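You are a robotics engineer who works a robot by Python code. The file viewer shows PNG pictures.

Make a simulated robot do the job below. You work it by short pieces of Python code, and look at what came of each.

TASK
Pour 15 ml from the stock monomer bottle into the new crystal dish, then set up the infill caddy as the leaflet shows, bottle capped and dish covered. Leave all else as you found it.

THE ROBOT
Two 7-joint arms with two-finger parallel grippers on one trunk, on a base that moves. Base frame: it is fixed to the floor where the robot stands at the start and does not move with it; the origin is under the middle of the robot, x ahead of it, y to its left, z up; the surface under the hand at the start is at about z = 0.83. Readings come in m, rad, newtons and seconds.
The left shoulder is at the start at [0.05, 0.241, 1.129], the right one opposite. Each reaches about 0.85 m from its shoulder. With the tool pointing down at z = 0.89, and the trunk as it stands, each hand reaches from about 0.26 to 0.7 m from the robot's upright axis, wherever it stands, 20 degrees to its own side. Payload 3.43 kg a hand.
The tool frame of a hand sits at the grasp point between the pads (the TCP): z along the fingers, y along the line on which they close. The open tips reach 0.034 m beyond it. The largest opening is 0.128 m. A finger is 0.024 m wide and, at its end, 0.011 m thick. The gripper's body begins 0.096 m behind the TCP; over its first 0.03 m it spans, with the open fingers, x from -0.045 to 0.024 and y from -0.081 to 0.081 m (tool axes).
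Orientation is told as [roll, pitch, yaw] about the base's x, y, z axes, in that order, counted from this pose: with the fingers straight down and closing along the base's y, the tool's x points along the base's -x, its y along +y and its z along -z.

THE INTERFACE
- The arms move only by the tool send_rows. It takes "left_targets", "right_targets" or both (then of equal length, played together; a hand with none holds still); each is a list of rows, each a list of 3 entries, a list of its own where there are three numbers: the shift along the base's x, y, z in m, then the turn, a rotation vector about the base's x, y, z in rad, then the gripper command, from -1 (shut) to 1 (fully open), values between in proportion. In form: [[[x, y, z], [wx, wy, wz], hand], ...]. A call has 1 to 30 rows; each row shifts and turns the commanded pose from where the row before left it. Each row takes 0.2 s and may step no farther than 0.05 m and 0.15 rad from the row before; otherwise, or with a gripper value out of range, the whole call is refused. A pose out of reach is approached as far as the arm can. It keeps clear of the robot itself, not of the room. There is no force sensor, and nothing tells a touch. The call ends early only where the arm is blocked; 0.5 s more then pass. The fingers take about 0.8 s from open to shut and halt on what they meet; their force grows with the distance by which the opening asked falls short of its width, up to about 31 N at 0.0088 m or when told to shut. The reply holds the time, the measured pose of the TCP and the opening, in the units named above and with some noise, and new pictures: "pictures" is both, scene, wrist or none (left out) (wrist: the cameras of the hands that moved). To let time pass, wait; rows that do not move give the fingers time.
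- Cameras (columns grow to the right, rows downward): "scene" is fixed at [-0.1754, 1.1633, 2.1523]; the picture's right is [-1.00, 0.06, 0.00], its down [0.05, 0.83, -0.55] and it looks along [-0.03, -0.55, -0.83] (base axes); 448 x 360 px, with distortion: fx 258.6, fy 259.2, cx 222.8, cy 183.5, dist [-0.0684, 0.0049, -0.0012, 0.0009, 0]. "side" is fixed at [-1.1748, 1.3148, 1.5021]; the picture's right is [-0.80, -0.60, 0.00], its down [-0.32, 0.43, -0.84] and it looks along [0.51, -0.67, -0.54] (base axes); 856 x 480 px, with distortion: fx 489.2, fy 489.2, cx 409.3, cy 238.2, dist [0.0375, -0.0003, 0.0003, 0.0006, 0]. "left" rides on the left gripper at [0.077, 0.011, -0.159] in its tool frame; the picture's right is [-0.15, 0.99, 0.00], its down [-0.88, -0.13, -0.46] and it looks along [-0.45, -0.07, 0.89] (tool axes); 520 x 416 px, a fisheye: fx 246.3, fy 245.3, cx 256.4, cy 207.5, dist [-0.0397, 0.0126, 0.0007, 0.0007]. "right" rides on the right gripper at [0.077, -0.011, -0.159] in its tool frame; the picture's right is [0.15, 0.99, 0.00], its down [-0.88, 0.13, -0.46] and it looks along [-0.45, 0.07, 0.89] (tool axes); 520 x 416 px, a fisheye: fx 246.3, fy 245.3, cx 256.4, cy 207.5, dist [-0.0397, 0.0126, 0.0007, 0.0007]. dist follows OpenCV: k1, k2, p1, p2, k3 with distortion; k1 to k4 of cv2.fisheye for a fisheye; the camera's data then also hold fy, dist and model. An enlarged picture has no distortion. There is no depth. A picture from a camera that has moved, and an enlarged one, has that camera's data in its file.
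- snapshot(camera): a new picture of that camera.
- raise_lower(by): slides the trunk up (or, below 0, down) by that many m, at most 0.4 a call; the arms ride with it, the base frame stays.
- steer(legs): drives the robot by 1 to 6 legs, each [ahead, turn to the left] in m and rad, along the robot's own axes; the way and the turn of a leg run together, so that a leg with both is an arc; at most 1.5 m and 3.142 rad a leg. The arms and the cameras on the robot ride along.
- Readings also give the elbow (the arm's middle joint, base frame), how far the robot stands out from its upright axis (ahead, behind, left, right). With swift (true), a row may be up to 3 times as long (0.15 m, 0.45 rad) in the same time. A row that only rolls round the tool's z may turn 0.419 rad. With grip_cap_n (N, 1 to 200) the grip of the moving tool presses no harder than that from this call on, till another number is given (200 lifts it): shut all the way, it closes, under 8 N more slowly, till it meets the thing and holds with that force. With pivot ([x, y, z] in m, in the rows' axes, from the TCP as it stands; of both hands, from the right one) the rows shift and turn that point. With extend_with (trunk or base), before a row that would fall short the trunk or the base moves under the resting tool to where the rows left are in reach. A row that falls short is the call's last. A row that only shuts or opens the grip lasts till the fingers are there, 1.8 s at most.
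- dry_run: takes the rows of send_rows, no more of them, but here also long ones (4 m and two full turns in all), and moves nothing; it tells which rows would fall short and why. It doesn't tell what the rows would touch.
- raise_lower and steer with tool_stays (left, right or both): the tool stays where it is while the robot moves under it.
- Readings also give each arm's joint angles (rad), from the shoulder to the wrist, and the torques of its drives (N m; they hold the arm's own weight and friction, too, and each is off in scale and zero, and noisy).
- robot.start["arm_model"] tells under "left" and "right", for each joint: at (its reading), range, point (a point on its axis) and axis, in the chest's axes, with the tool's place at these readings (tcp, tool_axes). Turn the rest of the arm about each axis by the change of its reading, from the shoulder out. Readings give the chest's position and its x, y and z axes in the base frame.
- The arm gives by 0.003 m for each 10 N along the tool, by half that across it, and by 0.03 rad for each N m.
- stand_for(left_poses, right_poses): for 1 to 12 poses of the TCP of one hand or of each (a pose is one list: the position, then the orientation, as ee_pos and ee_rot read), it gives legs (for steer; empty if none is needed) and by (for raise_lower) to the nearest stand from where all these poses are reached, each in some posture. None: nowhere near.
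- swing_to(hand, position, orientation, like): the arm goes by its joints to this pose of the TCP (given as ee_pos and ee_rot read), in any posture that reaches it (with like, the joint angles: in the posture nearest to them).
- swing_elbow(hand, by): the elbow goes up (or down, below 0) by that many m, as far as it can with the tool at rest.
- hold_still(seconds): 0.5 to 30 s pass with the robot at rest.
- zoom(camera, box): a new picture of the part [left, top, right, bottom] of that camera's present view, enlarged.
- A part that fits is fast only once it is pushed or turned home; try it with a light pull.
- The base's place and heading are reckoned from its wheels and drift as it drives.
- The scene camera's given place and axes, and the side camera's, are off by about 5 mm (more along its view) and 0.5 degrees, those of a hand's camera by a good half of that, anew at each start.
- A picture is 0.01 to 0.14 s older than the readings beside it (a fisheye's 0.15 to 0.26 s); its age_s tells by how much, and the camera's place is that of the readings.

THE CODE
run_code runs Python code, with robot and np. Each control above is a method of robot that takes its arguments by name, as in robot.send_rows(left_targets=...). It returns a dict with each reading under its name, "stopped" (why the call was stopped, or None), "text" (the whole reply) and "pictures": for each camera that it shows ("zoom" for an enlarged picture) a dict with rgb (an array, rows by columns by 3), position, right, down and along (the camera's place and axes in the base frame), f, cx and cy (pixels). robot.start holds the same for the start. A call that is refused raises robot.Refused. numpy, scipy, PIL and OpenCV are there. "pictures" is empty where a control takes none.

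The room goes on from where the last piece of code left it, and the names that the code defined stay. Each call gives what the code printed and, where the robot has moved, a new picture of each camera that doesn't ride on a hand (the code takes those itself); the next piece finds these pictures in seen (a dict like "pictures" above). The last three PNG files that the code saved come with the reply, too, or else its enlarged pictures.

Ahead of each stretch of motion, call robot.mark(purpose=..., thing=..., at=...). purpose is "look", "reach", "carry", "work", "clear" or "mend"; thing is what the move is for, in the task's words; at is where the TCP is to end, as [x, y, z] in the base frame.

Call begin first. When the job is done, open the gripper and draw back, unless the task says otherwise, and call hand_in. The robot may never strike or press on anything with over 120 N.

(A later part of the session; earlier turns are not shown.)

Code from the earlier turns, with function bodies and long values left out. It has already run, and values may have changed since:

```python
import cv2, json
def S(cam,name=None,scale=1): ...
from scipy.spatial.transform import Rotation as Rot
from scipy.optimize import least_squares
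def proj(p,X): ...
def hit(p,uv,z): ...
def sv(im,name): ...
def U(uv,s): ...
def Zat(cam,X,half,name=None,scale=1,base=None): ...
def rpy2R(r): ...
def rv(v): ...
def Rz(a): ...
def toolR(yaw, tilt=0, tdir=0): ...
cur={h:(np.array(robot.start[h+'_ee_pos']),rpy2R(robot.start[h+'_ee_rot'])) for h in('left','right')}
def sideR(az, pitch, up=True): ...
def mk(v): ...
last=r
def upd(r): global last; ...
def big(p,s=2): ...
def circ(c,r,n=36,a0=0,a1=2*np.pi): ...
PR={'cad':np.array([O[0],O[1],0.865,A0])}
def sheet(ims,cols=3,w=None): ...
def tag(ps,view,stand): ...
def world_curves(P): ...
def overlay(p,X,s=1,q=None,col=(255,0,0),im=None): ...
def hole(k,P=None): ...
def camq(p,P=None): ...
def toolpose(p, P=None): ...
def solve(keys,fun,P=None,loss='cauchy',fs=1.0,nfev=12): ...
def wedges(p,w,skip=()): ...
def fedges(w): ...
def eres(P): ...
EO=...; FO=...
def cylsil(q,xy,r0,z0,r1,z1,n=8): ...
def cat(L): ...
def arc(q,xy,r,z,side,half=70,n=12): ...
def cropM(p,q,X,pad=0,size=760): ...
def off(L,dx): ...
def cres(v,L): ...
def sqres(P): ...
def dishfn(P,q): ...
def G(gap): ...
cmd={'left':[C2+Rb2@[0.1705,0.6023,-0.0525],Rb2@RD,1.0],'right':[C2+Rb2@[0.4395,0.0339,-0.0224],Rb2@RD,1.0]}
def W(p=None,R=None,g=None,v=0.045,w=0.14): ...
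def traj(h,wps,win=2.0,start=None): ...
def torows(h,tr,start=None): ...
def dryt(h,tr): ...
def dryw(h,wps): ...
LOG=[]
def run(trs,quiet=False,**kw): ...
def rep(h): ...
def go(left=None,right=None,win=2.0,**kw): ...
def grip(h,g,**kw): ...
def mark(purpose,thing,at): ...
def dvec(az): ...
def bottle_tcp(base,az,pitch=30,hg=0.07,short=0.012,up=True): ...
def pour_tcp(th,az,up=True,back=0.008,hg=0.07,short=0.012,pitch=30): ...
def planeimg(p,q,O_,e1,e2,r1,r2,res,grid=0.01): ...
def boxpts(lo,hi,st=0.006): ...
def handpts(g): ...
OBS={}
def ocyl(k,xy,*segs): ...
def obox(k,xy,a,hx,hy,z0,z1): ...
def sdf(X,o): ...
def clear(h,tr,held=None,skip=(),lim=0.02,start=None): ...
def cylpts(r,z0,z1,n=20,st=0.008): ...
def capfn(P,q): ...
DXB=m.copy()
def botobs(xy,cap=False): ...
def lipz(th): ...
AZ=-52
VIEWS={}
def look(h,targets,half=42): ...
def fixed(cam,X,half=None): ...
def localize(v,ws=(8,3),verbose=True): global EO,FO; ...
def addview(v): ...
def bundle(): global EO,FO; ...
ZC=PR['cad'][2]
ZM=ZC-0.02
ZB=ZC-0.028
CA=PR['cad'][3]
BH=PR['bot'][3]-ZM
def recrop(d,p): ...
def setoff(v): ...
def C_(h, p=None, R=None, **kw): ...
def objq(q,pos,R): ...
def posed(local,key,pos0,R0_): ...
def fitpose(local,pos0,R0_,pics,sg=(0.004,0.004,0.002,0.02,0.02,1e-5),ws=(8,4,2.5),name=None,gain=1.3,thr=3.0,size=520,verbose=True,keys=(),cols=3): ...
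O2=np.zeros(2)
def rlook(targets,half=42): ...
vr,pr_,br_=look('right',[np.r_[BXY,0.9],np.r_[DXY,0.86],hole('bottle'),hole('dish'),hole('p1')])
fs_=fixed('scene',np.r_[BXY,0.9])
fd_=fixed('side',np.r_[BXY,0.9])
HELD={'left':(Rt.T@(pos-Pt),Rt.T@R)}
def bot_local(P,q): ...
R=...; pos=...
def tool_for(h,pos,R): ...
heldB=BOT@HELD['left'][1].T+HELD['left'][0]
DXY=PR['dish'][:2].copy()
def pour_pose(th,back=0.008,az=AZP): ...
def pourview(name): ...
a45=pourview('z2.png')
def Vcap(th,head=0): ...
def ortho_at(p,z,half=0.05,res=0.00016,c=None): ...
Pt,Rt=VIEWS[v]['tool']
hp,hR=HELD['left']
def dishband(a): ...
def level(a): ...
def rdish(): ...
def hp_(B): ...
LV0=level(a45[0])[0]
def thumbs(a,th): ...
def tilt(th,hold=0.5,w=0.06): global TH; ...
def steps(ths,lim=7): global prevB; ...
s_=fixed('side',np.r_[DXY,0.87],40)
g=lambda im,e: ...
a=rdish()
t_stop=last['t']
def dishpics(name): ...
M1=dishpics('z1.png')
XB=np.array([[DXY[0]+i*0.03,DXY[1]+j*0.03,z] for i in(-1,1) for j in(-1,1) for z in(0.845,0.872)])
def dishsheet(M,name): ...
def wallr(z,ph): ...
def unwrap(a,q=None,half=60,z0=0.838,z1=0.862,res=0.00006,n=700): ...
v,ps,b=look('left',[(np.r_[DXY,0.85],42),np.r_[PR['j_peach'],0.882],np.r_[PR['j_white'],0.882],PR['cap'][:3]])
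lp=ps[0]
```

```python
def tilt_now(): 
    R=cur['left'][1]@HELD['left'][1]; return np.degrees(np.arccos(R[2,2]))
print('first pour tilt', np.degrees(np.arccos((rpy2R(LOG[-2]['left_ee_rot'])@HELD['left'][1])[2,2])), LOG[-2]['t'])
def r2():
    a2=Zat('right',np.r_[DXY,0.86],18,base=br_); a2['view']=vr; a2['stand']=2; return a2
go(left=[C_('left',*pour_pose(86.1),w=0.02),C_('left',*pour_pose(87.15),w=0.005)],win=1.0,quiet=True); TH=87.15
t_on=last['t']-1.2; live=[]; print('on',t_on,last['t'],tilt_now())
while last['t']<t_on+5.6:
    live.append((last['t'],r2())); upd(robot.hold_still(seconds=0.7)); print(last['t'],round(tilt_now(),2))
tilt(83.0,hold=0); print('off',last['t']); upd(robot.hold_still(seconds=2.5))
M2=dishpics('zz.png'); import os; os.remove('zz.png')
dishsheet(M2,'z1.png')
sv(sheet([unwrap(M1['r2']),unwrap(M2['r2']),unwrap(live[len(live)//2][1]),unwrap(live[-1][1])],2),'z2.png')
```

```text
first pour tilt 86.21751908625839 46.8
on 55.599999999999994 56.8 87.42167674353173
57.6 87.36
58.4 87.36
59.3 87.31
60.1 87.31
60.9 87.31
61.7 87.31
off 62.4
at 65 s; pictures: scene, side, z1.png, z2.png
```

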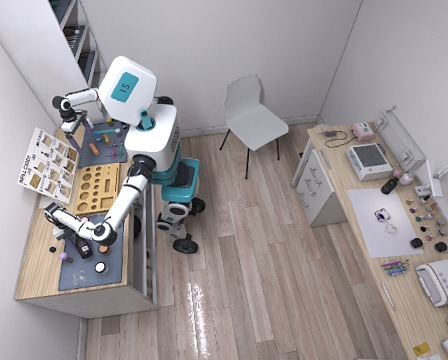

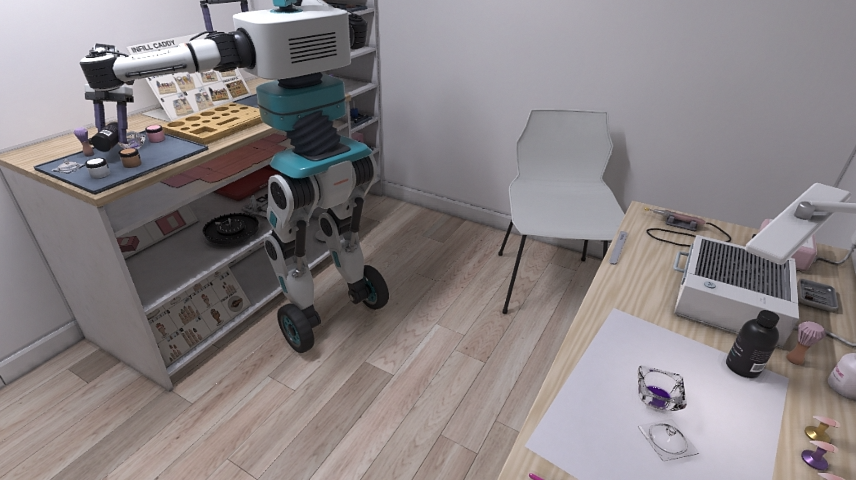

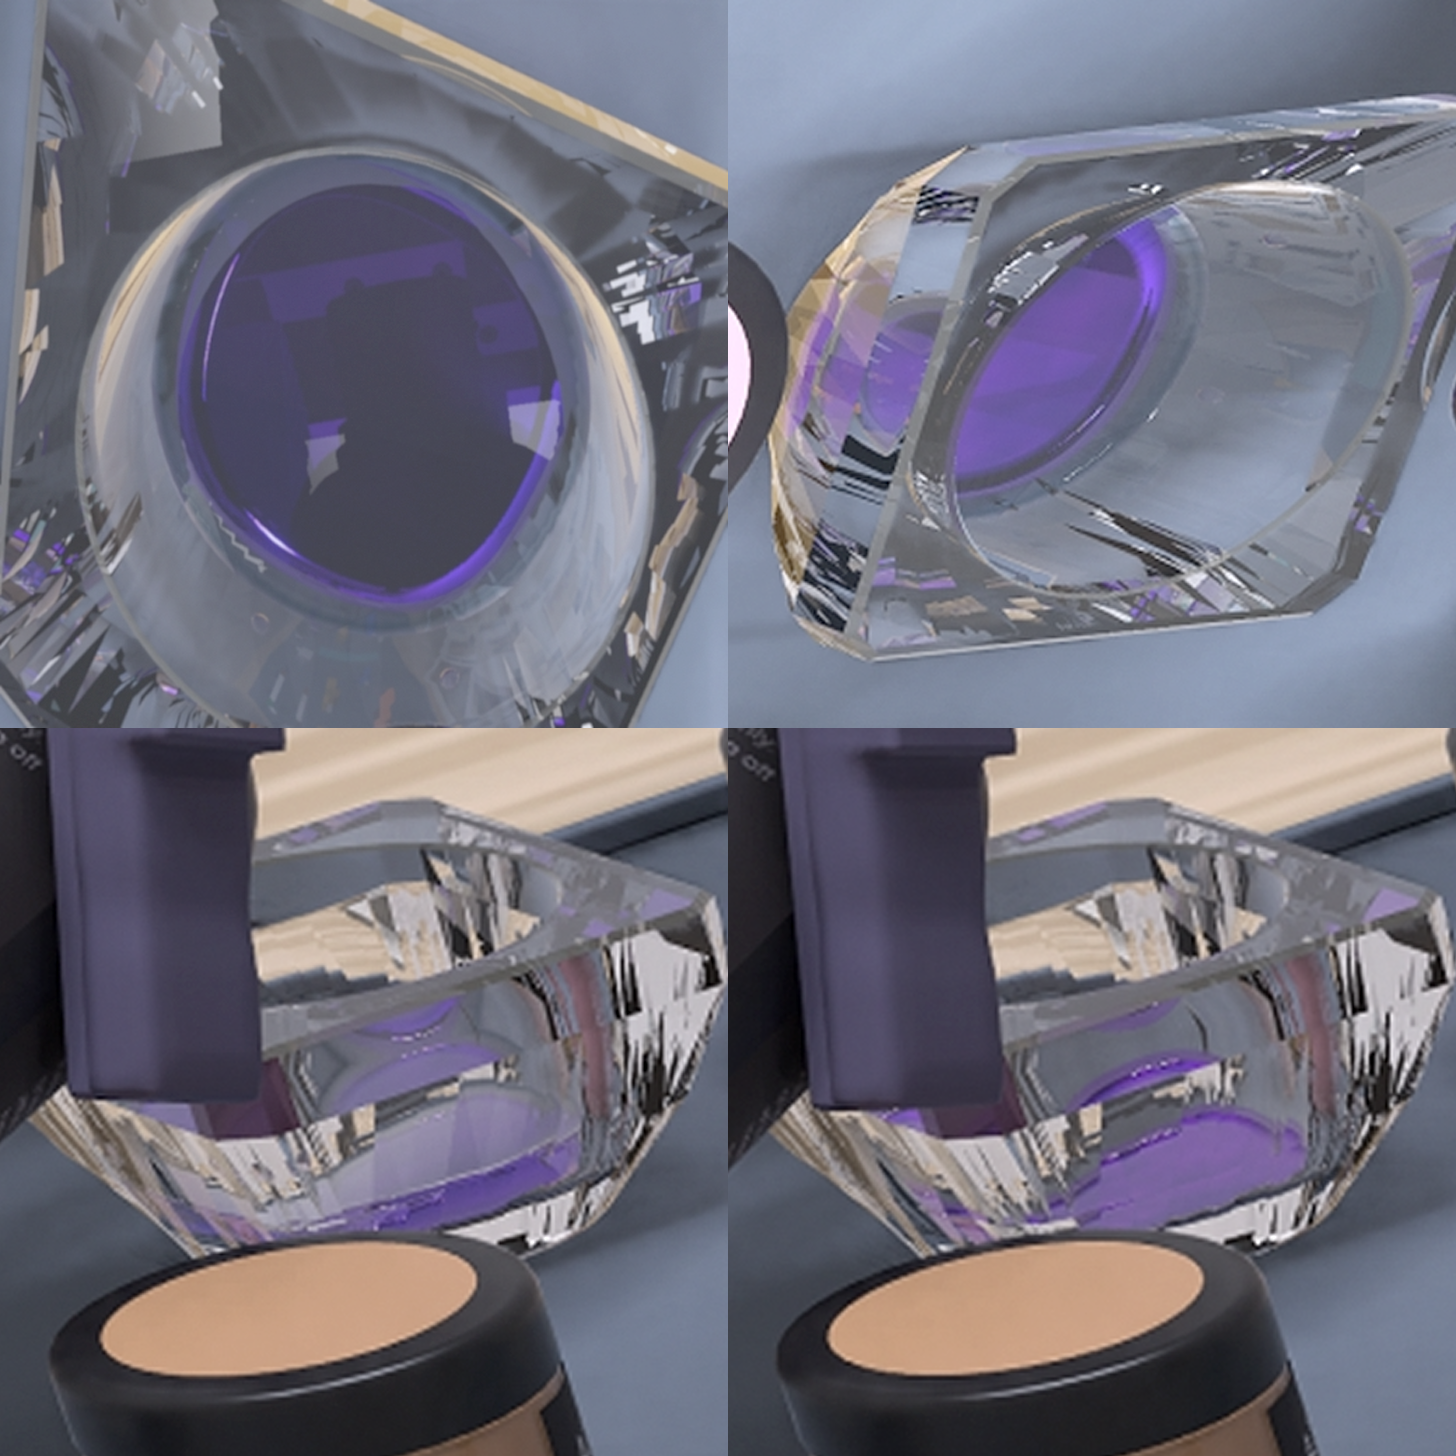

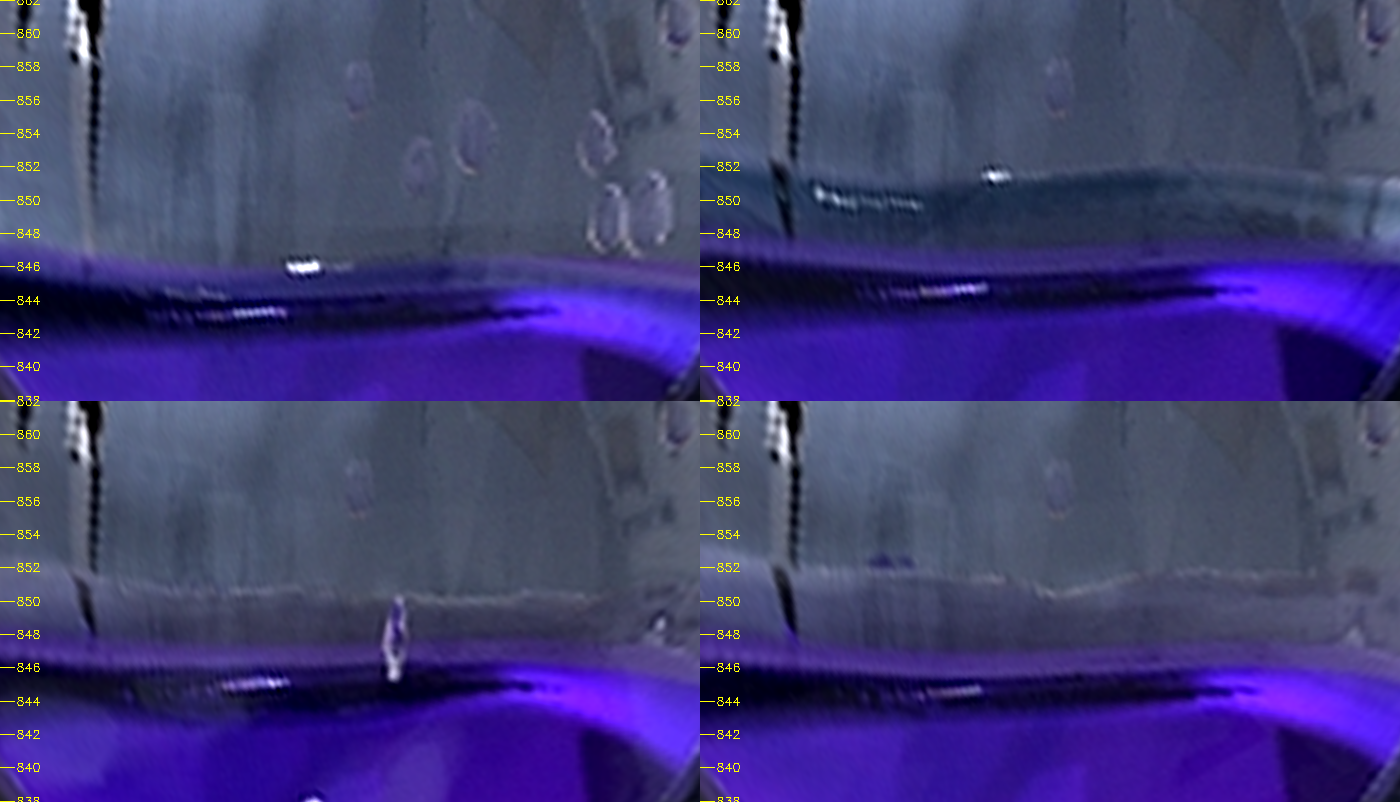

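```python
lp=M2['l']; lp['view']='pl'; lp['stand']=2; addview('pl')
def rimpts(P,n=60):
    ph=np.linspace(0,2*np.pi,n,endpoint=False); r=wallr(P['dish'][2],ph); X=np.c_[DXY[0]+r*np.cos(ph),DXY[1]+r*np.sin(ph),np.full(n,P['dish'][2])]; return X
rimc=U([(78,420),(100,320),(160,215),(260,160),(370,145),(480,175),(570,245),(630,340),(655,460),(640,580),(590,670),(110,590),(190,710)],1.4)
def rr_(P):
    X=hit(camq(lp,P),rimc,P['dish'][2])[:,:2]-DXY; return (np.linalg.norm(X,axis=1)-wallr(P['dish'][2],np.arctan2(X[:,1],X[:,0])))/0.0003
r,sd=solve(['v_pl'],rr_); print(np.round(r,1),PR['v_pl']*1000)
pc=U([(160,400),(172,305),(230,203),(330,158),(430,160),(520,222),(570,320),(577,420),(545,530),(470,610),(390,637),(300,615),(215,545),(170,465)],1.4)
for z in(0.8515,):
    X=hit(camq(lp),pc,z)[:,:2]; s=least_squares(lambda v:np.linalg.norm(X-v[:2],axis=1)-v[2],np.r_[DXY,0.024]); print(z,s.x[:2]-DXY,s.x[2],np.round(s.fun*1000,1))
sv(g(ortho_at(lp,0.8515,0.034,0.0001),0.8),'z1.png')
for t,p in [(54.9,M1['r2'])]+live+[(65,M2['r2'])]:
    z,B=dishband(p); pur=np.median(((B[...,2]-B[...,1])/(B[...,2]+B[...,1]+10))[:,15:65],axis=1); k=np.where(pur>0.33)[0].max(); print(t,'disc edge %.2f'%(z[k]*1000))
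for fl in(0.8415,0.842,0.8427):
    z=np.linspace(fl,0.8515,50); print('floor',fl,'ml',np.trapezoid(np.pi*(s.x[2]-0.25*(0.8515-z))**2,z)*1e6)
```

```text
[ 1.1 -0.2 -1.9 -3.3  0.6  2.9  0.3 -2.7 -1.9  2.4  0.  -3.6  2.3] [-1.2018 -0.7112 -0.2476  1.6899 -1.1785 -2.2329]
0.8515 [ 0.0001 -0.0002] 0.02452413937935646 [-0.2 -0.5 -0.1 -0.3  0.5  0.7  0.1 -0.6 -0.7 -0.   0.7  0.2 -0.   0.2]
54.9 disc edge 841.40
56.8 disc edge 844.40
57.6 disc edge 842.80
58.4 disc edge 845.00
59.3 disc edge 843.60
60.1 disc edge 843.40
60.9 disc edge 843.40
65 disc edge 842.80
floor 0.8415 ml 17.03392997090217
floor 0.842 ml 16.267660684462317
floor 0.8427 ml 15.180260461430343
at 65 s; pictures: z1.png
```

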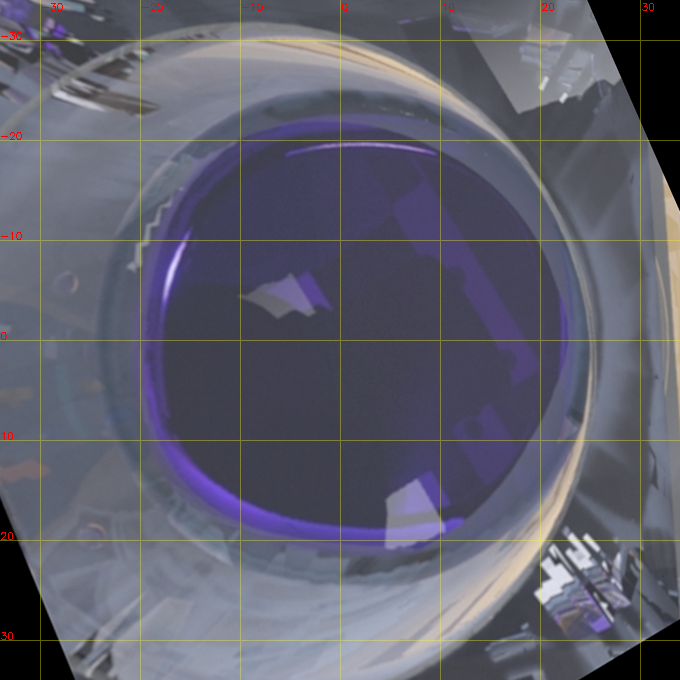

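```python
def chk(h,tr,held=None,skip=(),minc=0.004,lim=0.015,start=None,dry_=True):
    c=clear(h,tr,held,skip,lim,start); t=dryt(h,tr) if dry_ else 'every'; print('rows',len(tr),'clear',c,'|',t[:300])
    assert all(v[0]>=minc*1000 for v in c.values()),'too close'; assert t.startswith('every'),'reach'
def settle(s=0.5): upd(robot.hold_still(seconds=s))
def worldobs():
    obox('bench',(0.6,0.27),CA,0.26,0.6,0.5,ZB); obox('caddy',PR['cad'],CA,0.12,0.17,0.8,ZC); obox('matL',(0.493,0.665),CA,0.16,0.2,0.8,ZM); obox('matR',(0.566,-0.11),CA,0.16,0.2,0.8,ZM)
worldobs(); del OBS['bottle']
HB=hole('bottle'); Rup=Rz(np.radians(-62-AZ))
def up_at(xy,z): return tool_for('left',np.r_[xy[:2],z],Rup)
p42,R42=pour_pose(42)
wp=[C_('left',*pour_pose(t),w=0.09) for t in(75,65,55)]+[C_('left',p42+[0,0,0.014],R42,w=0.1),C_('left',*up_at(HB+[-0.045,0.15,0],0.91),v=0.035,w=0.1),C_('left',*up_at(HB,0.9),v=0.035),C_('left',*up_at(HB,ZC+0.007),v=0.02)]
tr=traj('left',wp); chk('left',tr,heldB)
mark('carry','stock monomer bottle',up_at(HB,ZM)[0])
run({'left':tr}); settle()
SKIP={'bottle'}
v,ps,b=look('left',[(np.r_[HB[:2],0.9],62),np.r_[HB[:2],ZC+0.007+BH],hole('g1'),hole('dish'),hole('g4'),hole('white'),np.r_[PR['j_pink'],0.882],HB+[-0.015,0.025,0]]); localize(v)
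rz=[Zat('right',X,40,base=br_) for X in(np.r_[HB[:2],0.88],np.r_[HB[:2],0.96])]; tag(rz,vr,2)
fs_=fixed('scene',np.r_[HB[:2],0.9]); fd_=fixed('side',np.r_[HB[:2],0.9])
Pt,Rt=VIEWS[v]['tool']; hp,hR=HELD['left']; pos0=Pt+Rt@hp; print('predicted',pos0-HB)
pos,R=fitpose(bot_local,pos0,Rt@hR,[ps[0],ps[1],ps[7]]+rz+[fs_,fd_],ws=(6,3,2),name='z1.png',gain=1.6,size=400,cols=4)
print('base - hole mm',(pos-HB)*1000,'axis',R[:,2])
```

```text
rows 23 clear {'held:dish': (0.3, 10), 'held:caddy': (8.1, 22)} | every row is in reach
Traceback (most recent call last):
  File "code51", line 13, in <module>
    tr=traj('left',wp); chk('left',tr,heldB)
                        ~~~^^^^^^^^^^^^^^^^^
  File "code51", line 4, in chk
    assert all(v[0]>=minc*1000 for v in c.values()),'too close'; assert t.startswith('every'),'reach'
           ~~~^^^^^^^^^^^^^^^^^^^^^^^^^^^^^^^^^^^^^
AssertionError: too close
at 65 s; pictures: scene, side
```

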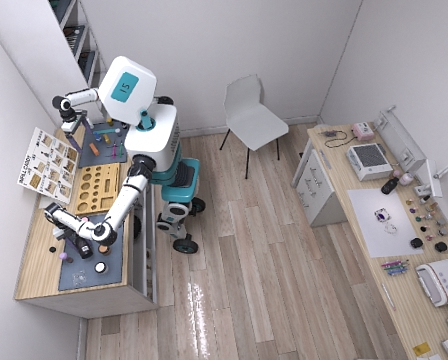

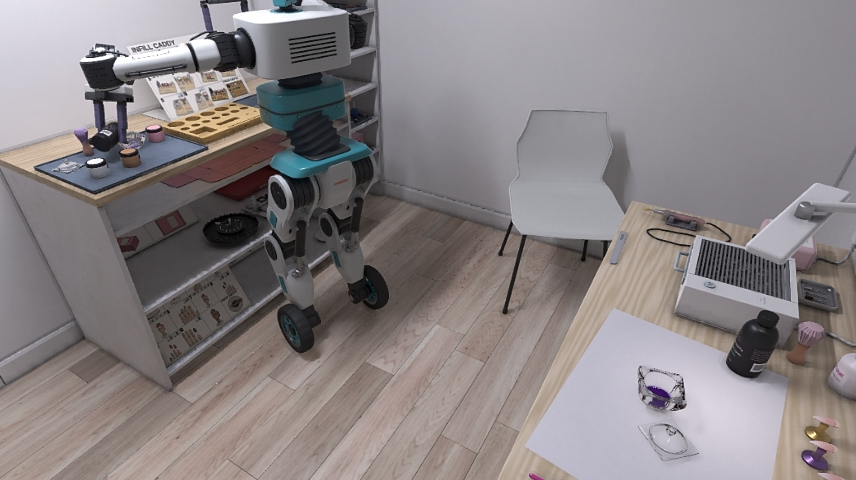

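```python
def pp_(t,dz): p,R=pour_pose(t); return p+[0,0,dz],R
wp=[C_('left',*pp_(t,dz),w=0.09) for t,dz in((75,0.003),(60,0.012),(45,0.03),(30,0.045))]+[C_('left',*up_at(HB+[-0.045,0.15,0],0.912),v=0.035,w=0.1),C_('left',*up_at(HB,0.905),v=0.035),C_('left',*up_at(HB,ZC+0.007),v=0.02)]
tr=traj('left',wp); chk('left',tr,heldB)
mark('carry','stock monomer bottle',up_at(HB,ZM)[0])
run({'left':tr}); settle()
SKIP={'bottle'}
v,ps,b=look('left',[(np.r_[HB[:2],0.9],62),np.r_[HB[:2],ZC+0.007+BH],hole('g1'),hole('dish'),hole('g4'),hole('white'),np.r_[PR['j_pink'],0.882],HB+[-0.015,0.025,0]]); localize(v)
rz=[Zat('right',X,40,base=br_) for X in(np.r_[HB[:2],0.88],np.r_[HB[:2],0.96])]; tag(rz,vr,2)
fs_=fixed('scene',np.r_[HB[:2],0.9]); fd_=fixed('side',np.r_[HB[:2],0.9])
Pt,Rt=VIEWS[v]['tool']; hp,hR=HELD['left']; pos0=Pt+Rt@hp; print('predicted',pos0-HB)
pos,R=fitpose(bot_local,pos0,Rt@hR,[ps[0],ps[1],ps[7]]+rz+[fs_,fd_],ws=(6,3,2),name='z1.png',gain=1.6,size=400,cols=4)
print('base - hole mm',(pos-HB)*1000,'axis',R[:,2])
```

```text
rows 24 clear {'held:dish': (12.0, 0), 'held:caddy': (8.1, 23)} | every row is in reach
t 70.1 left pos [0.5951 0.4098 0.9343] err mm [-0.   0.2 -0.8] mrad [ 0.9  6.6 -4.1] gap 0.0565 
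   q [1.26, 1.545, -1.655, 1.92, 2.534, -0.473, 1.813] tau [10.19, 4.8, 8.87, 1.52, 0.4, 0.33, 0.02] chest z 1.1744
l6 n 225 med 0.31 view corr [ 0.9516 -0.5275  2.5439 -0.178  -2.391  -1.8805] | tool-cmd mm [ 0.06 -0.15 -2.89] mrad [3.2 6.  0. ]
predicted [-0.0024  0.0013  0.0053]
n 249 med 0.71 inl 0.78
   o [ 0.0002 -0.0001  0.0002 -0.0025 -0.0025 -0.    ] [0.0001 0.0001 0.     0.0006 0.0005 0.    ]
base - hole mm [-2.2453  1.1744  5.5033] axis [ 0.006  -0.0026  1.    ]
at 71 s; pictures: scene, side, z1.png
```

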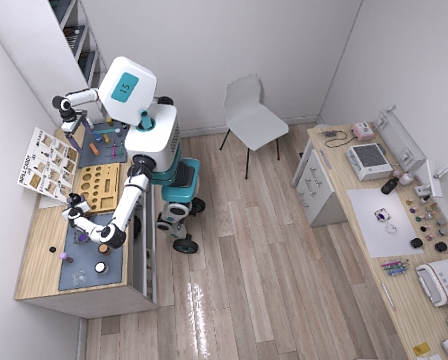

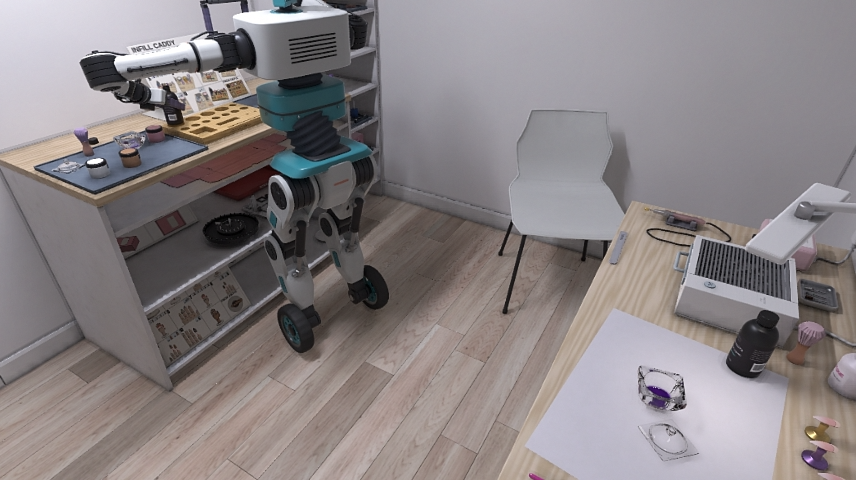

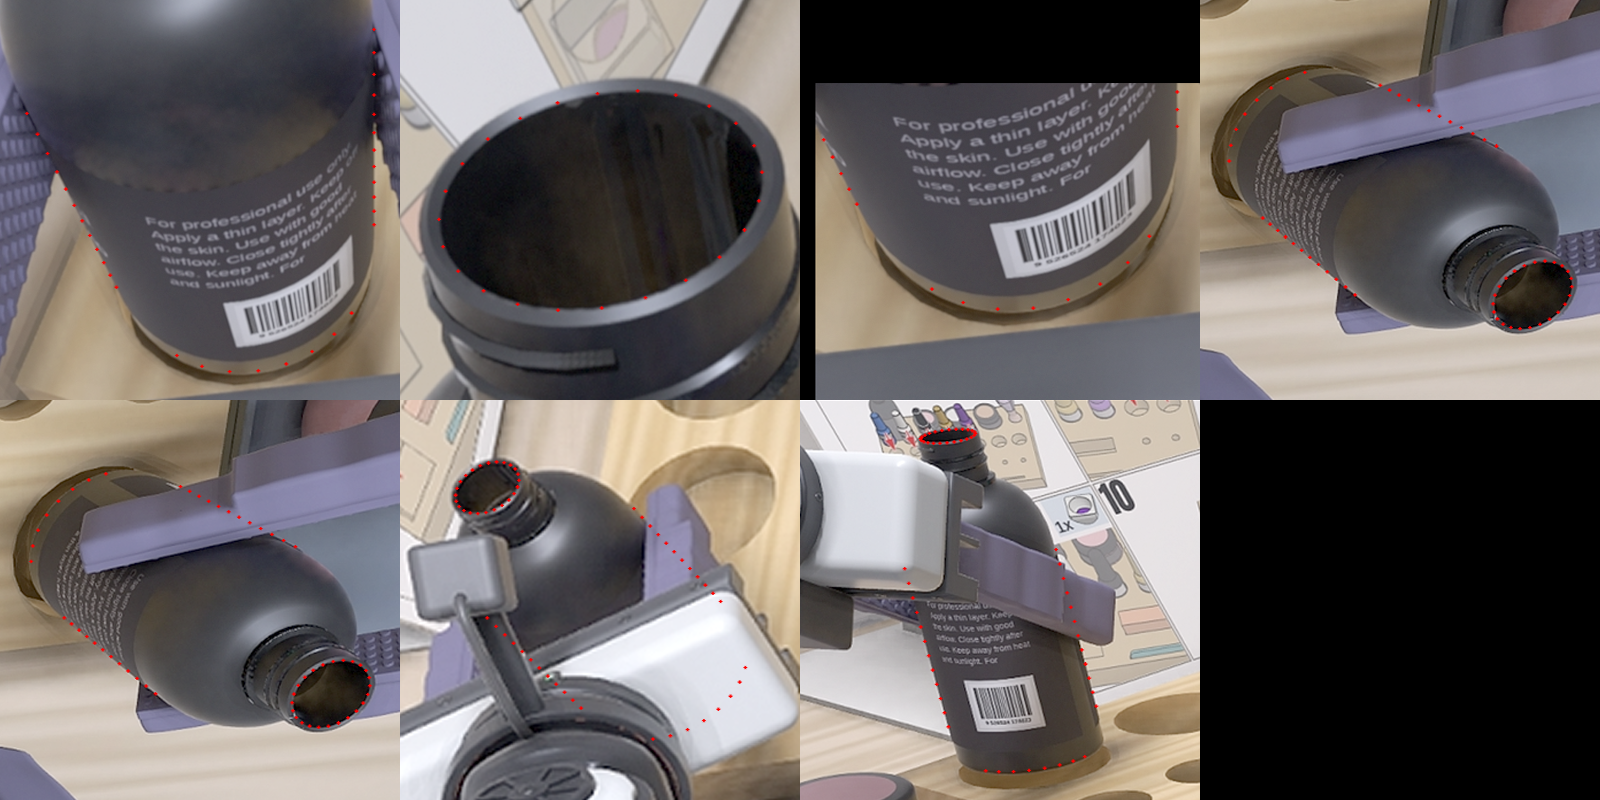

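```python
def sethand(h,v,pos,R):
    Pt,Rt=VIEWS[v]['tool']; HELD[h]=(Rt.T@(pos-Pt),Rt.T@R); setoff(v)
def upright(R): 
    a=np.cross(R[:,2],[0,0,1.]); return rv(a)@R
sethand('left',v,pos,R); Rup=upright(R)
go(left=[C_('left',*up_at(HB,ZC+0.0035),v=0.004),C_('left',*up_at(HB,ZC-0.004),v=0.005)],win=1.0); settle()
v,ps,b=look('left',[(np.r_[HB[:2],0.89],62),np.r_[HB[:2],ZC-0.004+BH],hole('g1'),hole('dish'),hole('g4'),hole('white'),np.r_[PR['j_pink'],0.882]]); localize(v)
rz=[Zat('right',X,40,base=br_) for X in(np.r_[HB[:2],0.9],)]; tag(rz,vr,2); fd_=fixed('side',np.r_[HB[:2],0.9])
Pt,Rt=VIEWS[v]['tool']; hp,hR=HELD['left']; pos0=Pt+Rt@hp; print('predicted',(pos0-HB)*1000)
def bot_local2(P,q): return cat([cylsil(q,O2,0.0292,0.025,0.0292,0.09,12),circ((0,0,BH),P['rin'][0],24)])
pos,R=fitpose(bot_local2,pos0,Rt@hR,[ps[0],ps[1]]+rz+[fd_],ws=(4,2),name='z1.png',gain=1.6,size=330,cols=4)
print('base - hole mm',(pos-HB)*1000,'axis',R[:,2])
```

```text
t 71.6 left pos [0.5973 0.4093 0.9249] err mm [ 0.4  0.7 -0.7] mrad [ 3.1  2.6 -0.4] gap 0.0565 
   q [1.239, 1.529, -1.66, 1.904, 2.574, -0.454, 1.752] tau [9.79, 4.88, 8.7, 1.2, 0.47, 0.3, -0.03] chest z 1.1744
l7 n 243 med 0.31 view corr [ 1.7197 -1.6917  2.86   -0.7825 -1.0707 -1.5455] | tool-cmd mm [-0.11  0.5  -1.69] mrad [ 5.5  3.2 -0.2]
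predicted [ 0.0313  0.819  -2.8115]
n 127 med 0.35 inl 0.90
   o [ 0.0001 -0.     -0.0001  0.0006 -0.001  -0.    ] [0.0001 0.0001 0.     0.0009 0.0008 0.    ]
base - hole mm [ 0.1323  0.8101 -2.9061] axis [-0.0038 -0.003   1.    ]
at 72 s; pictures: scene, side, z1.png
```

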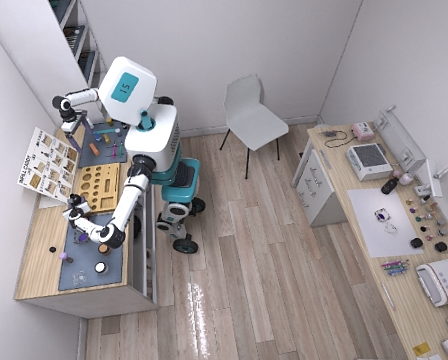

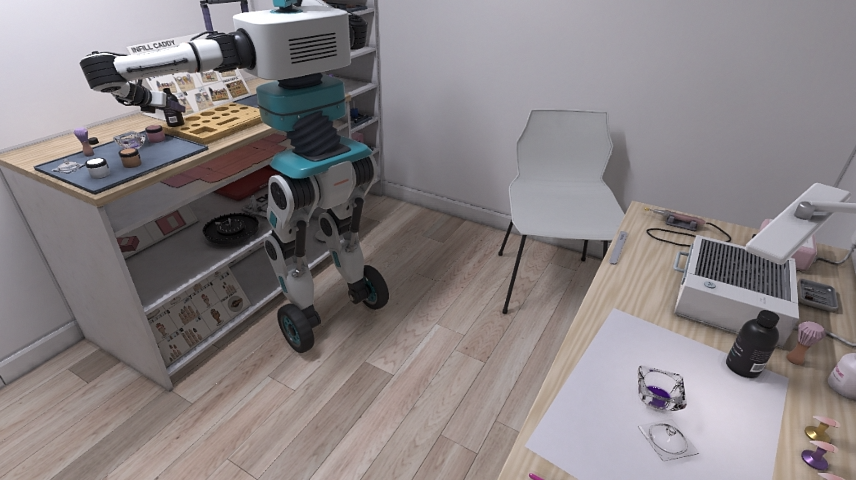

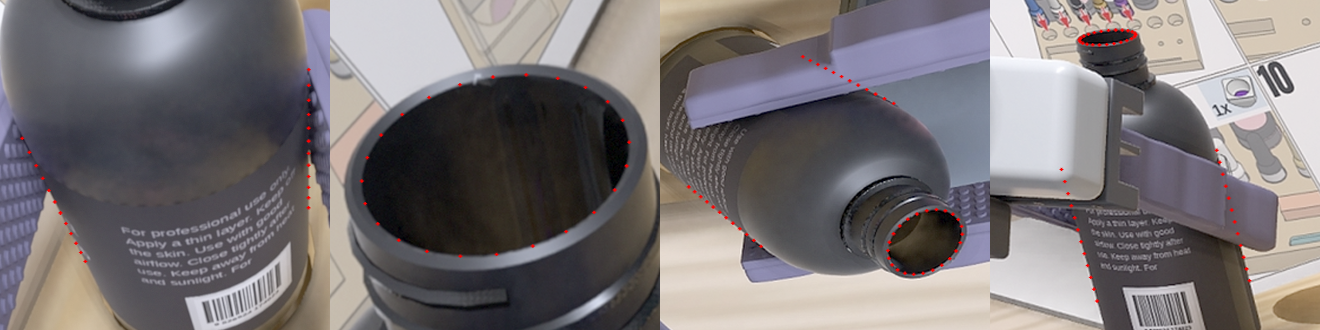

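```python
sethand('left',v,pos,R); Rup=upright(R)
go(left=[C_('left',*up_at(HB,ZM-0.0002),v=0.007)],win=1.0)
pL,RL,_=cmd['left']; mark('clear','stock monomer bottle',pL-0.075*RL[:,2]+[0,0,0.02])
grip('left',G(0.08))
botobs(HB); ocyl('cap',PR['cap'],(0.015,0.82,0.8436)); obox('dish',DXY,0.065,0.0365,0.0365,ZM,0.8765)
CAPXY=PR['cap'][:2].copy(); CAPH=0.0168
Rcap=toolR(112); pcap=np.r_[CAPXY,ZB+0.034+0.0025]
wpL=[W(pL-0.065*RL[:,2]+[0,0,0.012],v=0.03),W(np.array([0.61,0.56,1.02]),sideR(-66,62),G(0.06)),W(pcap+[-0.01,-0.005,0.09],Rcap,G(0.048)),W(pcap+[0,0,0.03],v=0.03)]
pR,RR=bottle_tcp(np.r_[HB[:2],ZM],65,22,0.065)
wpR=[W(pR-0.13*RR[:,2]+[0,0,0.05],RR,G(0.085)),W(pR-0.07*RR[:,2]+[0,0,0.005],v=0.035),W(pR-0.012*RR[:,2],v=0.025)]
trL=traj('left',wpL); trR=traj('right',wpR)
chk('left',trL); chk('right',trR,dry_=False)
n=max(len(trL),len(trR)); pad=lambda t,n:t+[t[-1]]*(n-len(t))
t=robot.dry_run(left_targets=torows('left',pad(trL,n)),right_targets=torows('right',pad(trR,n)))['text']; print(t); assert t.startswith('every')
mark('reach','bottle cap',pcap)
run({'left':trL,'right':trR}); settle()
vr,pr_,br_=look('right',[(np.r_[HB[:2],0.9],62),np.r_[HB[:2],ZM+BH],hole('g1'),hole('dish'),hole('g3'),hole('pink'),np.r_[PR['j_pink'],0.882]]); localize(vr)
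v,ps,b=look('left',[PR['cap'][:3],np.r_[PR['j_pink'],0.882],np.r_[PR['j_peach'],0.882],np.r_[PR['j_white'],0.882],(DXB-[0,0,0.04],50),hole('dish')]); localize(v)
sv(np.hstack([br_['rgb'],b['rgb']]).astype(np.uint8),'z1.png')
```

```text
t 73.2 left pos [0.5969 0.4087 0.9078] err mm [-0.2  0.6 -0.5] mrad [-0.9  1.4 -2. ] gap 0.0565 
   q [1.192, 1.504, -1.667, 1.874, 2.674, -0.435, 1.632] tau [10.06, 6.14, 7.92, 1.41, 0.27, 0.17, -0.01] chest z 1.1744
t 73.9 left pos [0.5969 0.4086 0.9078] err mm [-0.2  0.5 -0.5] mrad [-0.5  0.5 -2.2] gap 0.0798 
   q [1.194, 1.504, -1.667, 1.874, 2.674, -0.435, 1.634] tau [9.14, 6.08, 8.24, 1.25, 0.43, 0.09, -0.05] chest z 1.1744
rows 14 clear {'hand:bottle': (10.4, 0)} | every row is in reach
rows 22 clear {'hand:bottle': (13.3, 20)} | every
every row is in reach
t 78.7 left pos [0.7236 0.6474 0.8936] err mm [-0.1  0.2  0.5] mrad [-3.6  6.1  4.2] gap 0.0477 
   q [1.461, 0.864, -1.501, 0.609, 1.545, -1.508, 1.89] tau [19.53, 1.43, 4.76, 0.24, 0.06, 0.04, -0.04] chest z 1.1731
t 78.7 right pos [0.5912 0.3802 0.907 ] err mm [-0.2 -1.4 -1.6] mrad [-1.1 -2.8  1.7] gap 0.0852 
   q [0.651, -0.141, -0.932, 1.326, 0.939, -0.716, 2.623] tau [11.54, -5.78, 3.45, 5.51, 0.28, 0.98, -0.27] chest z 1.1731
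Traceback (most recent call last):
  File "code54", line 18, in <module>
    vr,pr_,br_=look('right',[(np.r_[HB[:2],0.9],62),np.r_[HB[:2],ZM+BH],hole('g1'),hole('dish'),hole('g3'),hole('pink'),np.r_[PR['j_pink'],0.882]]); localize(vr)
                                                                                                                                                     ~~~~~~~~^^^^
  File "code34", line 20, in localize
    r,sd=solve(['v_'+v],eres,nfev=6,fs=max(1,w/3))
         ~~~~~^^^^^^^^^^^^^^^^^^^^^^^^^^^^^^^^^^^^
  File "code24", line 52, in solve
    r=fun(un(x)); J=np.empty((len(r),len(x)))
  File "code25", line 29, in eres
    return np.concatenate(R)
           ~~~~~~~~~~~~~~^^^
ValueError: need at least one array to concatenate
at 79 s; pictures: scene, side, 491_zoom.png, 492_zoom.png, 493_zoom.png
```

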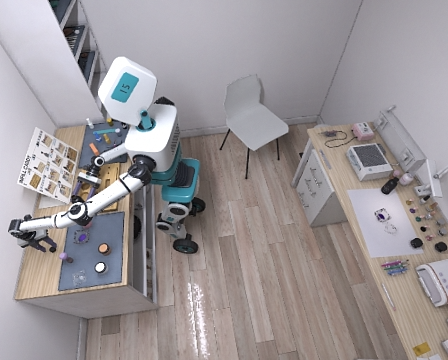

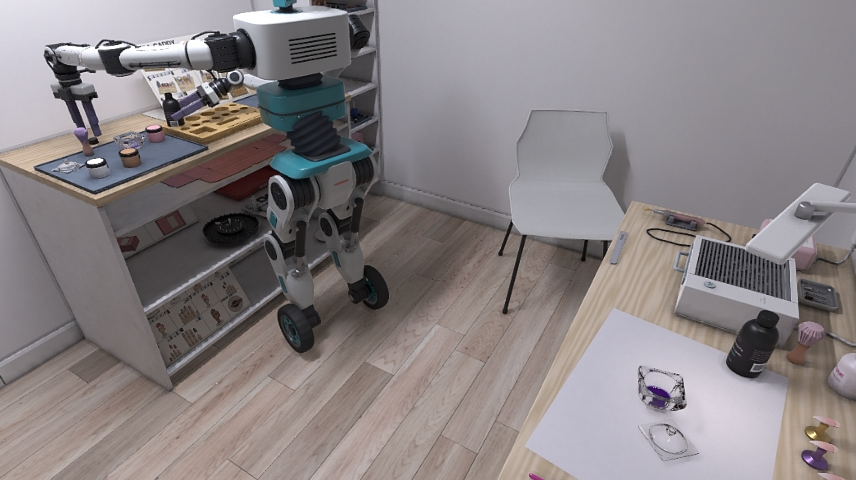

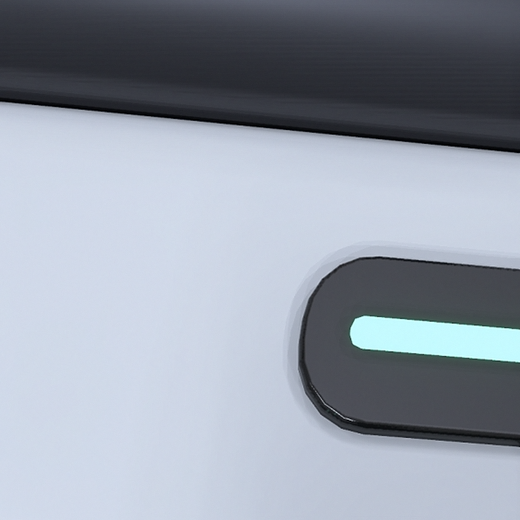

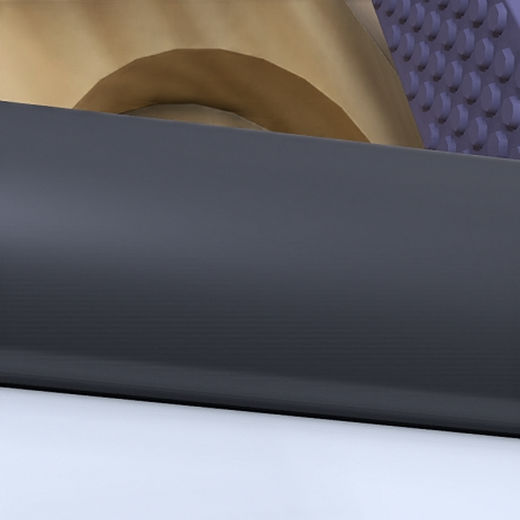

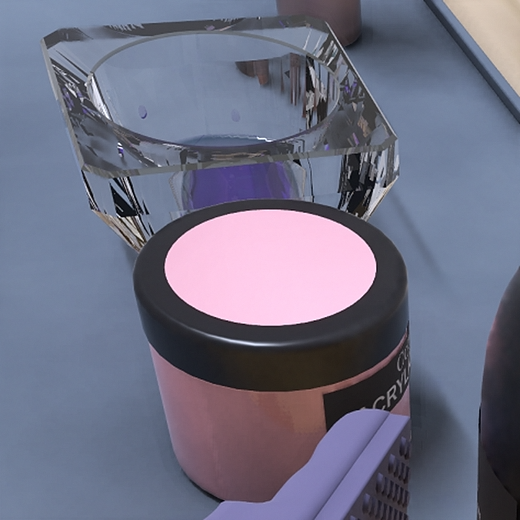

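```python
def localize(v,ws=(20,8,3),verbose=True):
    global EO,FO
    FO_=FO; FO=[]; r=np.zeros(0)
    try:
      for w in ws:
        EO=[o for o in(wedges(p,w,p.get('skip',())) for p in VIEWS[v]['ps']) if o]
        if EO: r,sd=solve(['v_'+v],eres,nfev=6,fs=max(1,w/3))
    finally: FO=FO_
    P,R=toolpose(VIEWS[v]['base']); c=VIEWS[v]['cmd']; VIEWS[v]['tool']=(P,R)
    if verbose: print(v,'n',len(r),'med %.2f'%(np.median(np.abs(r)) if len(r) else -1),'view corr',np.round(PR['v_'+v]*1000,1),'| tool-cmd mm',np.round((P-c[0])*1000,2),'mrad',np.round(Rot.from_matrix(R@c[1].T).as_rotvec()*1000,1))
    return P,R
FO=fedges(4)
vr,pr_,br_=look('right',[(np.r_[HB[:2],0.9],62),np.r_[HB[:2],ZM+BH],hole('g1'),hole('dish')+[0,0.03,0],hole('pink')+[0,0.02,0],np.r_[PR['j_pink'],0.882],np.r_[PR['j_peach'],0.882],HB+[0.04,0.02,0],HB+[-0.04,0.03,0]]); localize(vr)
v,ps,b=look('left',[PR['cap'][:3],np.r_[PR['j_pink'],0.882],np.r_[PR['j_peach'],0.882],np.r_[PR['j_white'],0.882],(DXB-[0,0,0.04],50),hole('dish')]); localize(v)
X=world_curves(PR)[0]
sv(np.hstack([overlay(br_,X,1.4),overlay(b,X,1.4)]),'z1.png')
```

```text
r9 n 145 med 0.13 view corr [ 0.4 -0.3 -0.7  0.6 -2.6 -2.1] | tool-cmd mm [ 0.05 -3.66 -2.98] mrad [-0.8 -2.1 -0.5]
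l10 n 194 med 0.22 view corr [ 1.7 -2.6  0.3  1.3 -1.9 -0.5] | tool-cmd mm [ 0.34 -1.13 -0.11] mrad [-2.3  0.7  3.8]
at 79 s; pictures: z1.png
```

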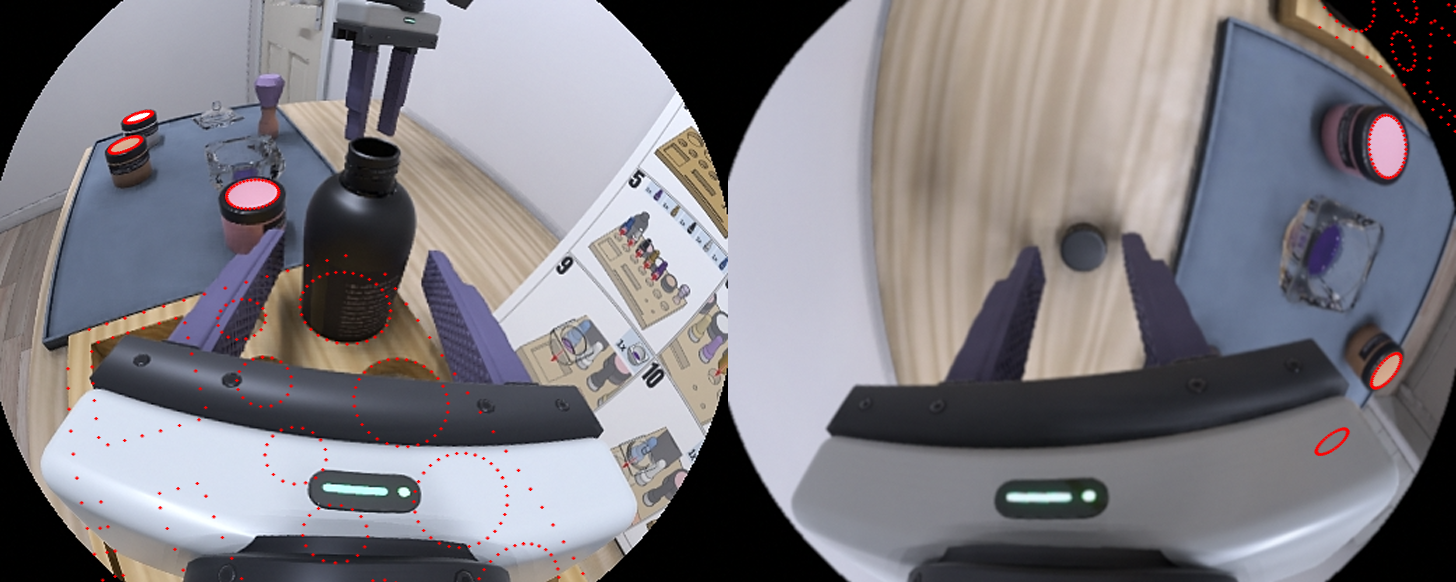

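```python
fd_=fixed('side',np.r_[HB[:2],0.91]); fs_=fixed('scene',np.r_[HB[:2],0.91])
posB,RB=fitpose(bot_local2,np.r_[HB[:2],ZM],np.eye(3),[pr_[0],pr_[1],fd_],sg=(0.002,0.002,0.0005,0.003,0.003,1e-5),ws=(8,4,2),name='z1.png',gain=1.6,size=330,cols=4); print('bottle',(posB-np.r_[HB[:2],ZM])*1000,RB[:,2])
def cap_local(P,q): return cat([cylsil(q,O2,0.0149,0.001,0.0149,CAPH-0.002,4),arc(q,O2,0.0145,CAPH-0.0002,'far',75,14),arc(q,O2,0.0149,0.0003,'near',75,14)])
posC,RC=fitpose(cap_local,np.r_[CAPXY,ZB],np.eye(3),[ps[0]],sg=(0.004,0.004,0.0003,1e-4,1e-4,1e-5),ws=(14,6,3),name='z2.png',size=330); print('cap',(posC-np.r_[CAPXY,ZB])*1000)
setoff(v); setoff(vr)
pR,RR=bottle_tcp(posB,65,22,0.065); pcap=np.r_[posC[:2],ZB+0.0365]
go(left=[C_('left',pcap,Rcap,v=0.012)],right=[C_('right',pR,RR,v=0.006)],win=1.0); settle()
vr,pr_,br_=look('right',[(np.r_[HB[:2],0.9],62),np.r_[HB[:2],ZM+BH],hole('g1'),hole('dish')+[0,0.03,0],np.r_[PR['j_pink'],0.882],np.r_[PR['j_peach'],0.882],HB+[0.04,0.02,0],HB+[-0.04,0.03,0]]); Pr,Rr=localize(vr)
print('bottle in right tool',Rr.T@(posB+[0,0,0.065]-Pr)*1000)
v,ps,b=look('left',[PR['cap'][:3],np.r_[PR['j_pink'],0.882],np.r_[PR['j_peach'],0.882]]); Pl,Rl=localize(v)
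posC,RC=fitpose(cap_local,np.r_[CAPXY,ZB],np.eye(3),[ps[0]],sg=(0.004,0.004,0.0003,1e-4,1e-4,1e-5),ws=(14,6,3),name='z2.png',size=330); print('cap in left tool',Rl.T@(posC-Pl)*1000)
```

```text
n 89 med 0.44 inl 0.93
   o [ 0.0005 -0.0007  0.0002  0.0004 -0.0007 -0.    ] [0.0001 0.0001 0.0001 0.0013 0.0009 0.    ]
bottle [ 0.4628 -0.7346  0.1687] [-0.0007 -0.0004  1.    ]
n 35 med 0.74 inl 0.83
   o [-0.0001  0.0005  0.0002 -0.     -0.     -0.    ] [0.     0.0001 0.0002 0.0001 0.0001 0.    ]
cap [-0.0571  0.5227  0.2293]
t 80.3 left pos [0.7233 0.6483 0.863 ] err mm [ 0.  -0.5 -0.2] mrad [ 2.2  5.7 -1. ] gap 0.0477 
   q [1.398, 0.838, -1.489, 0.569, 1.543, -1.452, 1.864] tau [19.23, 3.52, 4.49, 0.71, 0.05, 0.19, 0.0] chest z 1.1732
t 80.3 right pos [0.5975 0.394  0.9058] err mm [ 0.9 -0.6 -1.5] mrad [-1.9 -4.9  0.2] gap 0.0852 
   q [0.667, -0.187, -0.934, 1.26, 0.939, -0.696, 2.606] tau [12.13, -6.84, 3.61, 5.54, 0.34, 1.0, -0.3] chest z 1.1732
r11 n 134 med 0.14 view corr [-0.5  0.4 -0.2 -0.7 -3.  -1. ] | tool-cmd mm [ 0.25 -2.74 -3.53] mrad [-2.2 -4.  -1.1]
bottle in right tool [ 0.1751  0.194  10.9356]
l12 n 87 med 0.23 view corr [ 3.7 -2.3 -0.8  0.8 -2.6  0.2] | tool-cmd mm [ 0.66 -1.81 -0.21] mrad [ 4.5  1.9 -1.5]
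n 34 med 0.67 inl 0.79
   o [-0.      0.0005  0.0002 -0.     -0.      0.    ] [0.     0.0001 0.0002 0.0001 0.0001 0.    ]
cap in left tool [-0.4589  0.0965 36.1778]
at 81 s; pictures: scene, side, z1.png, z2.png
```

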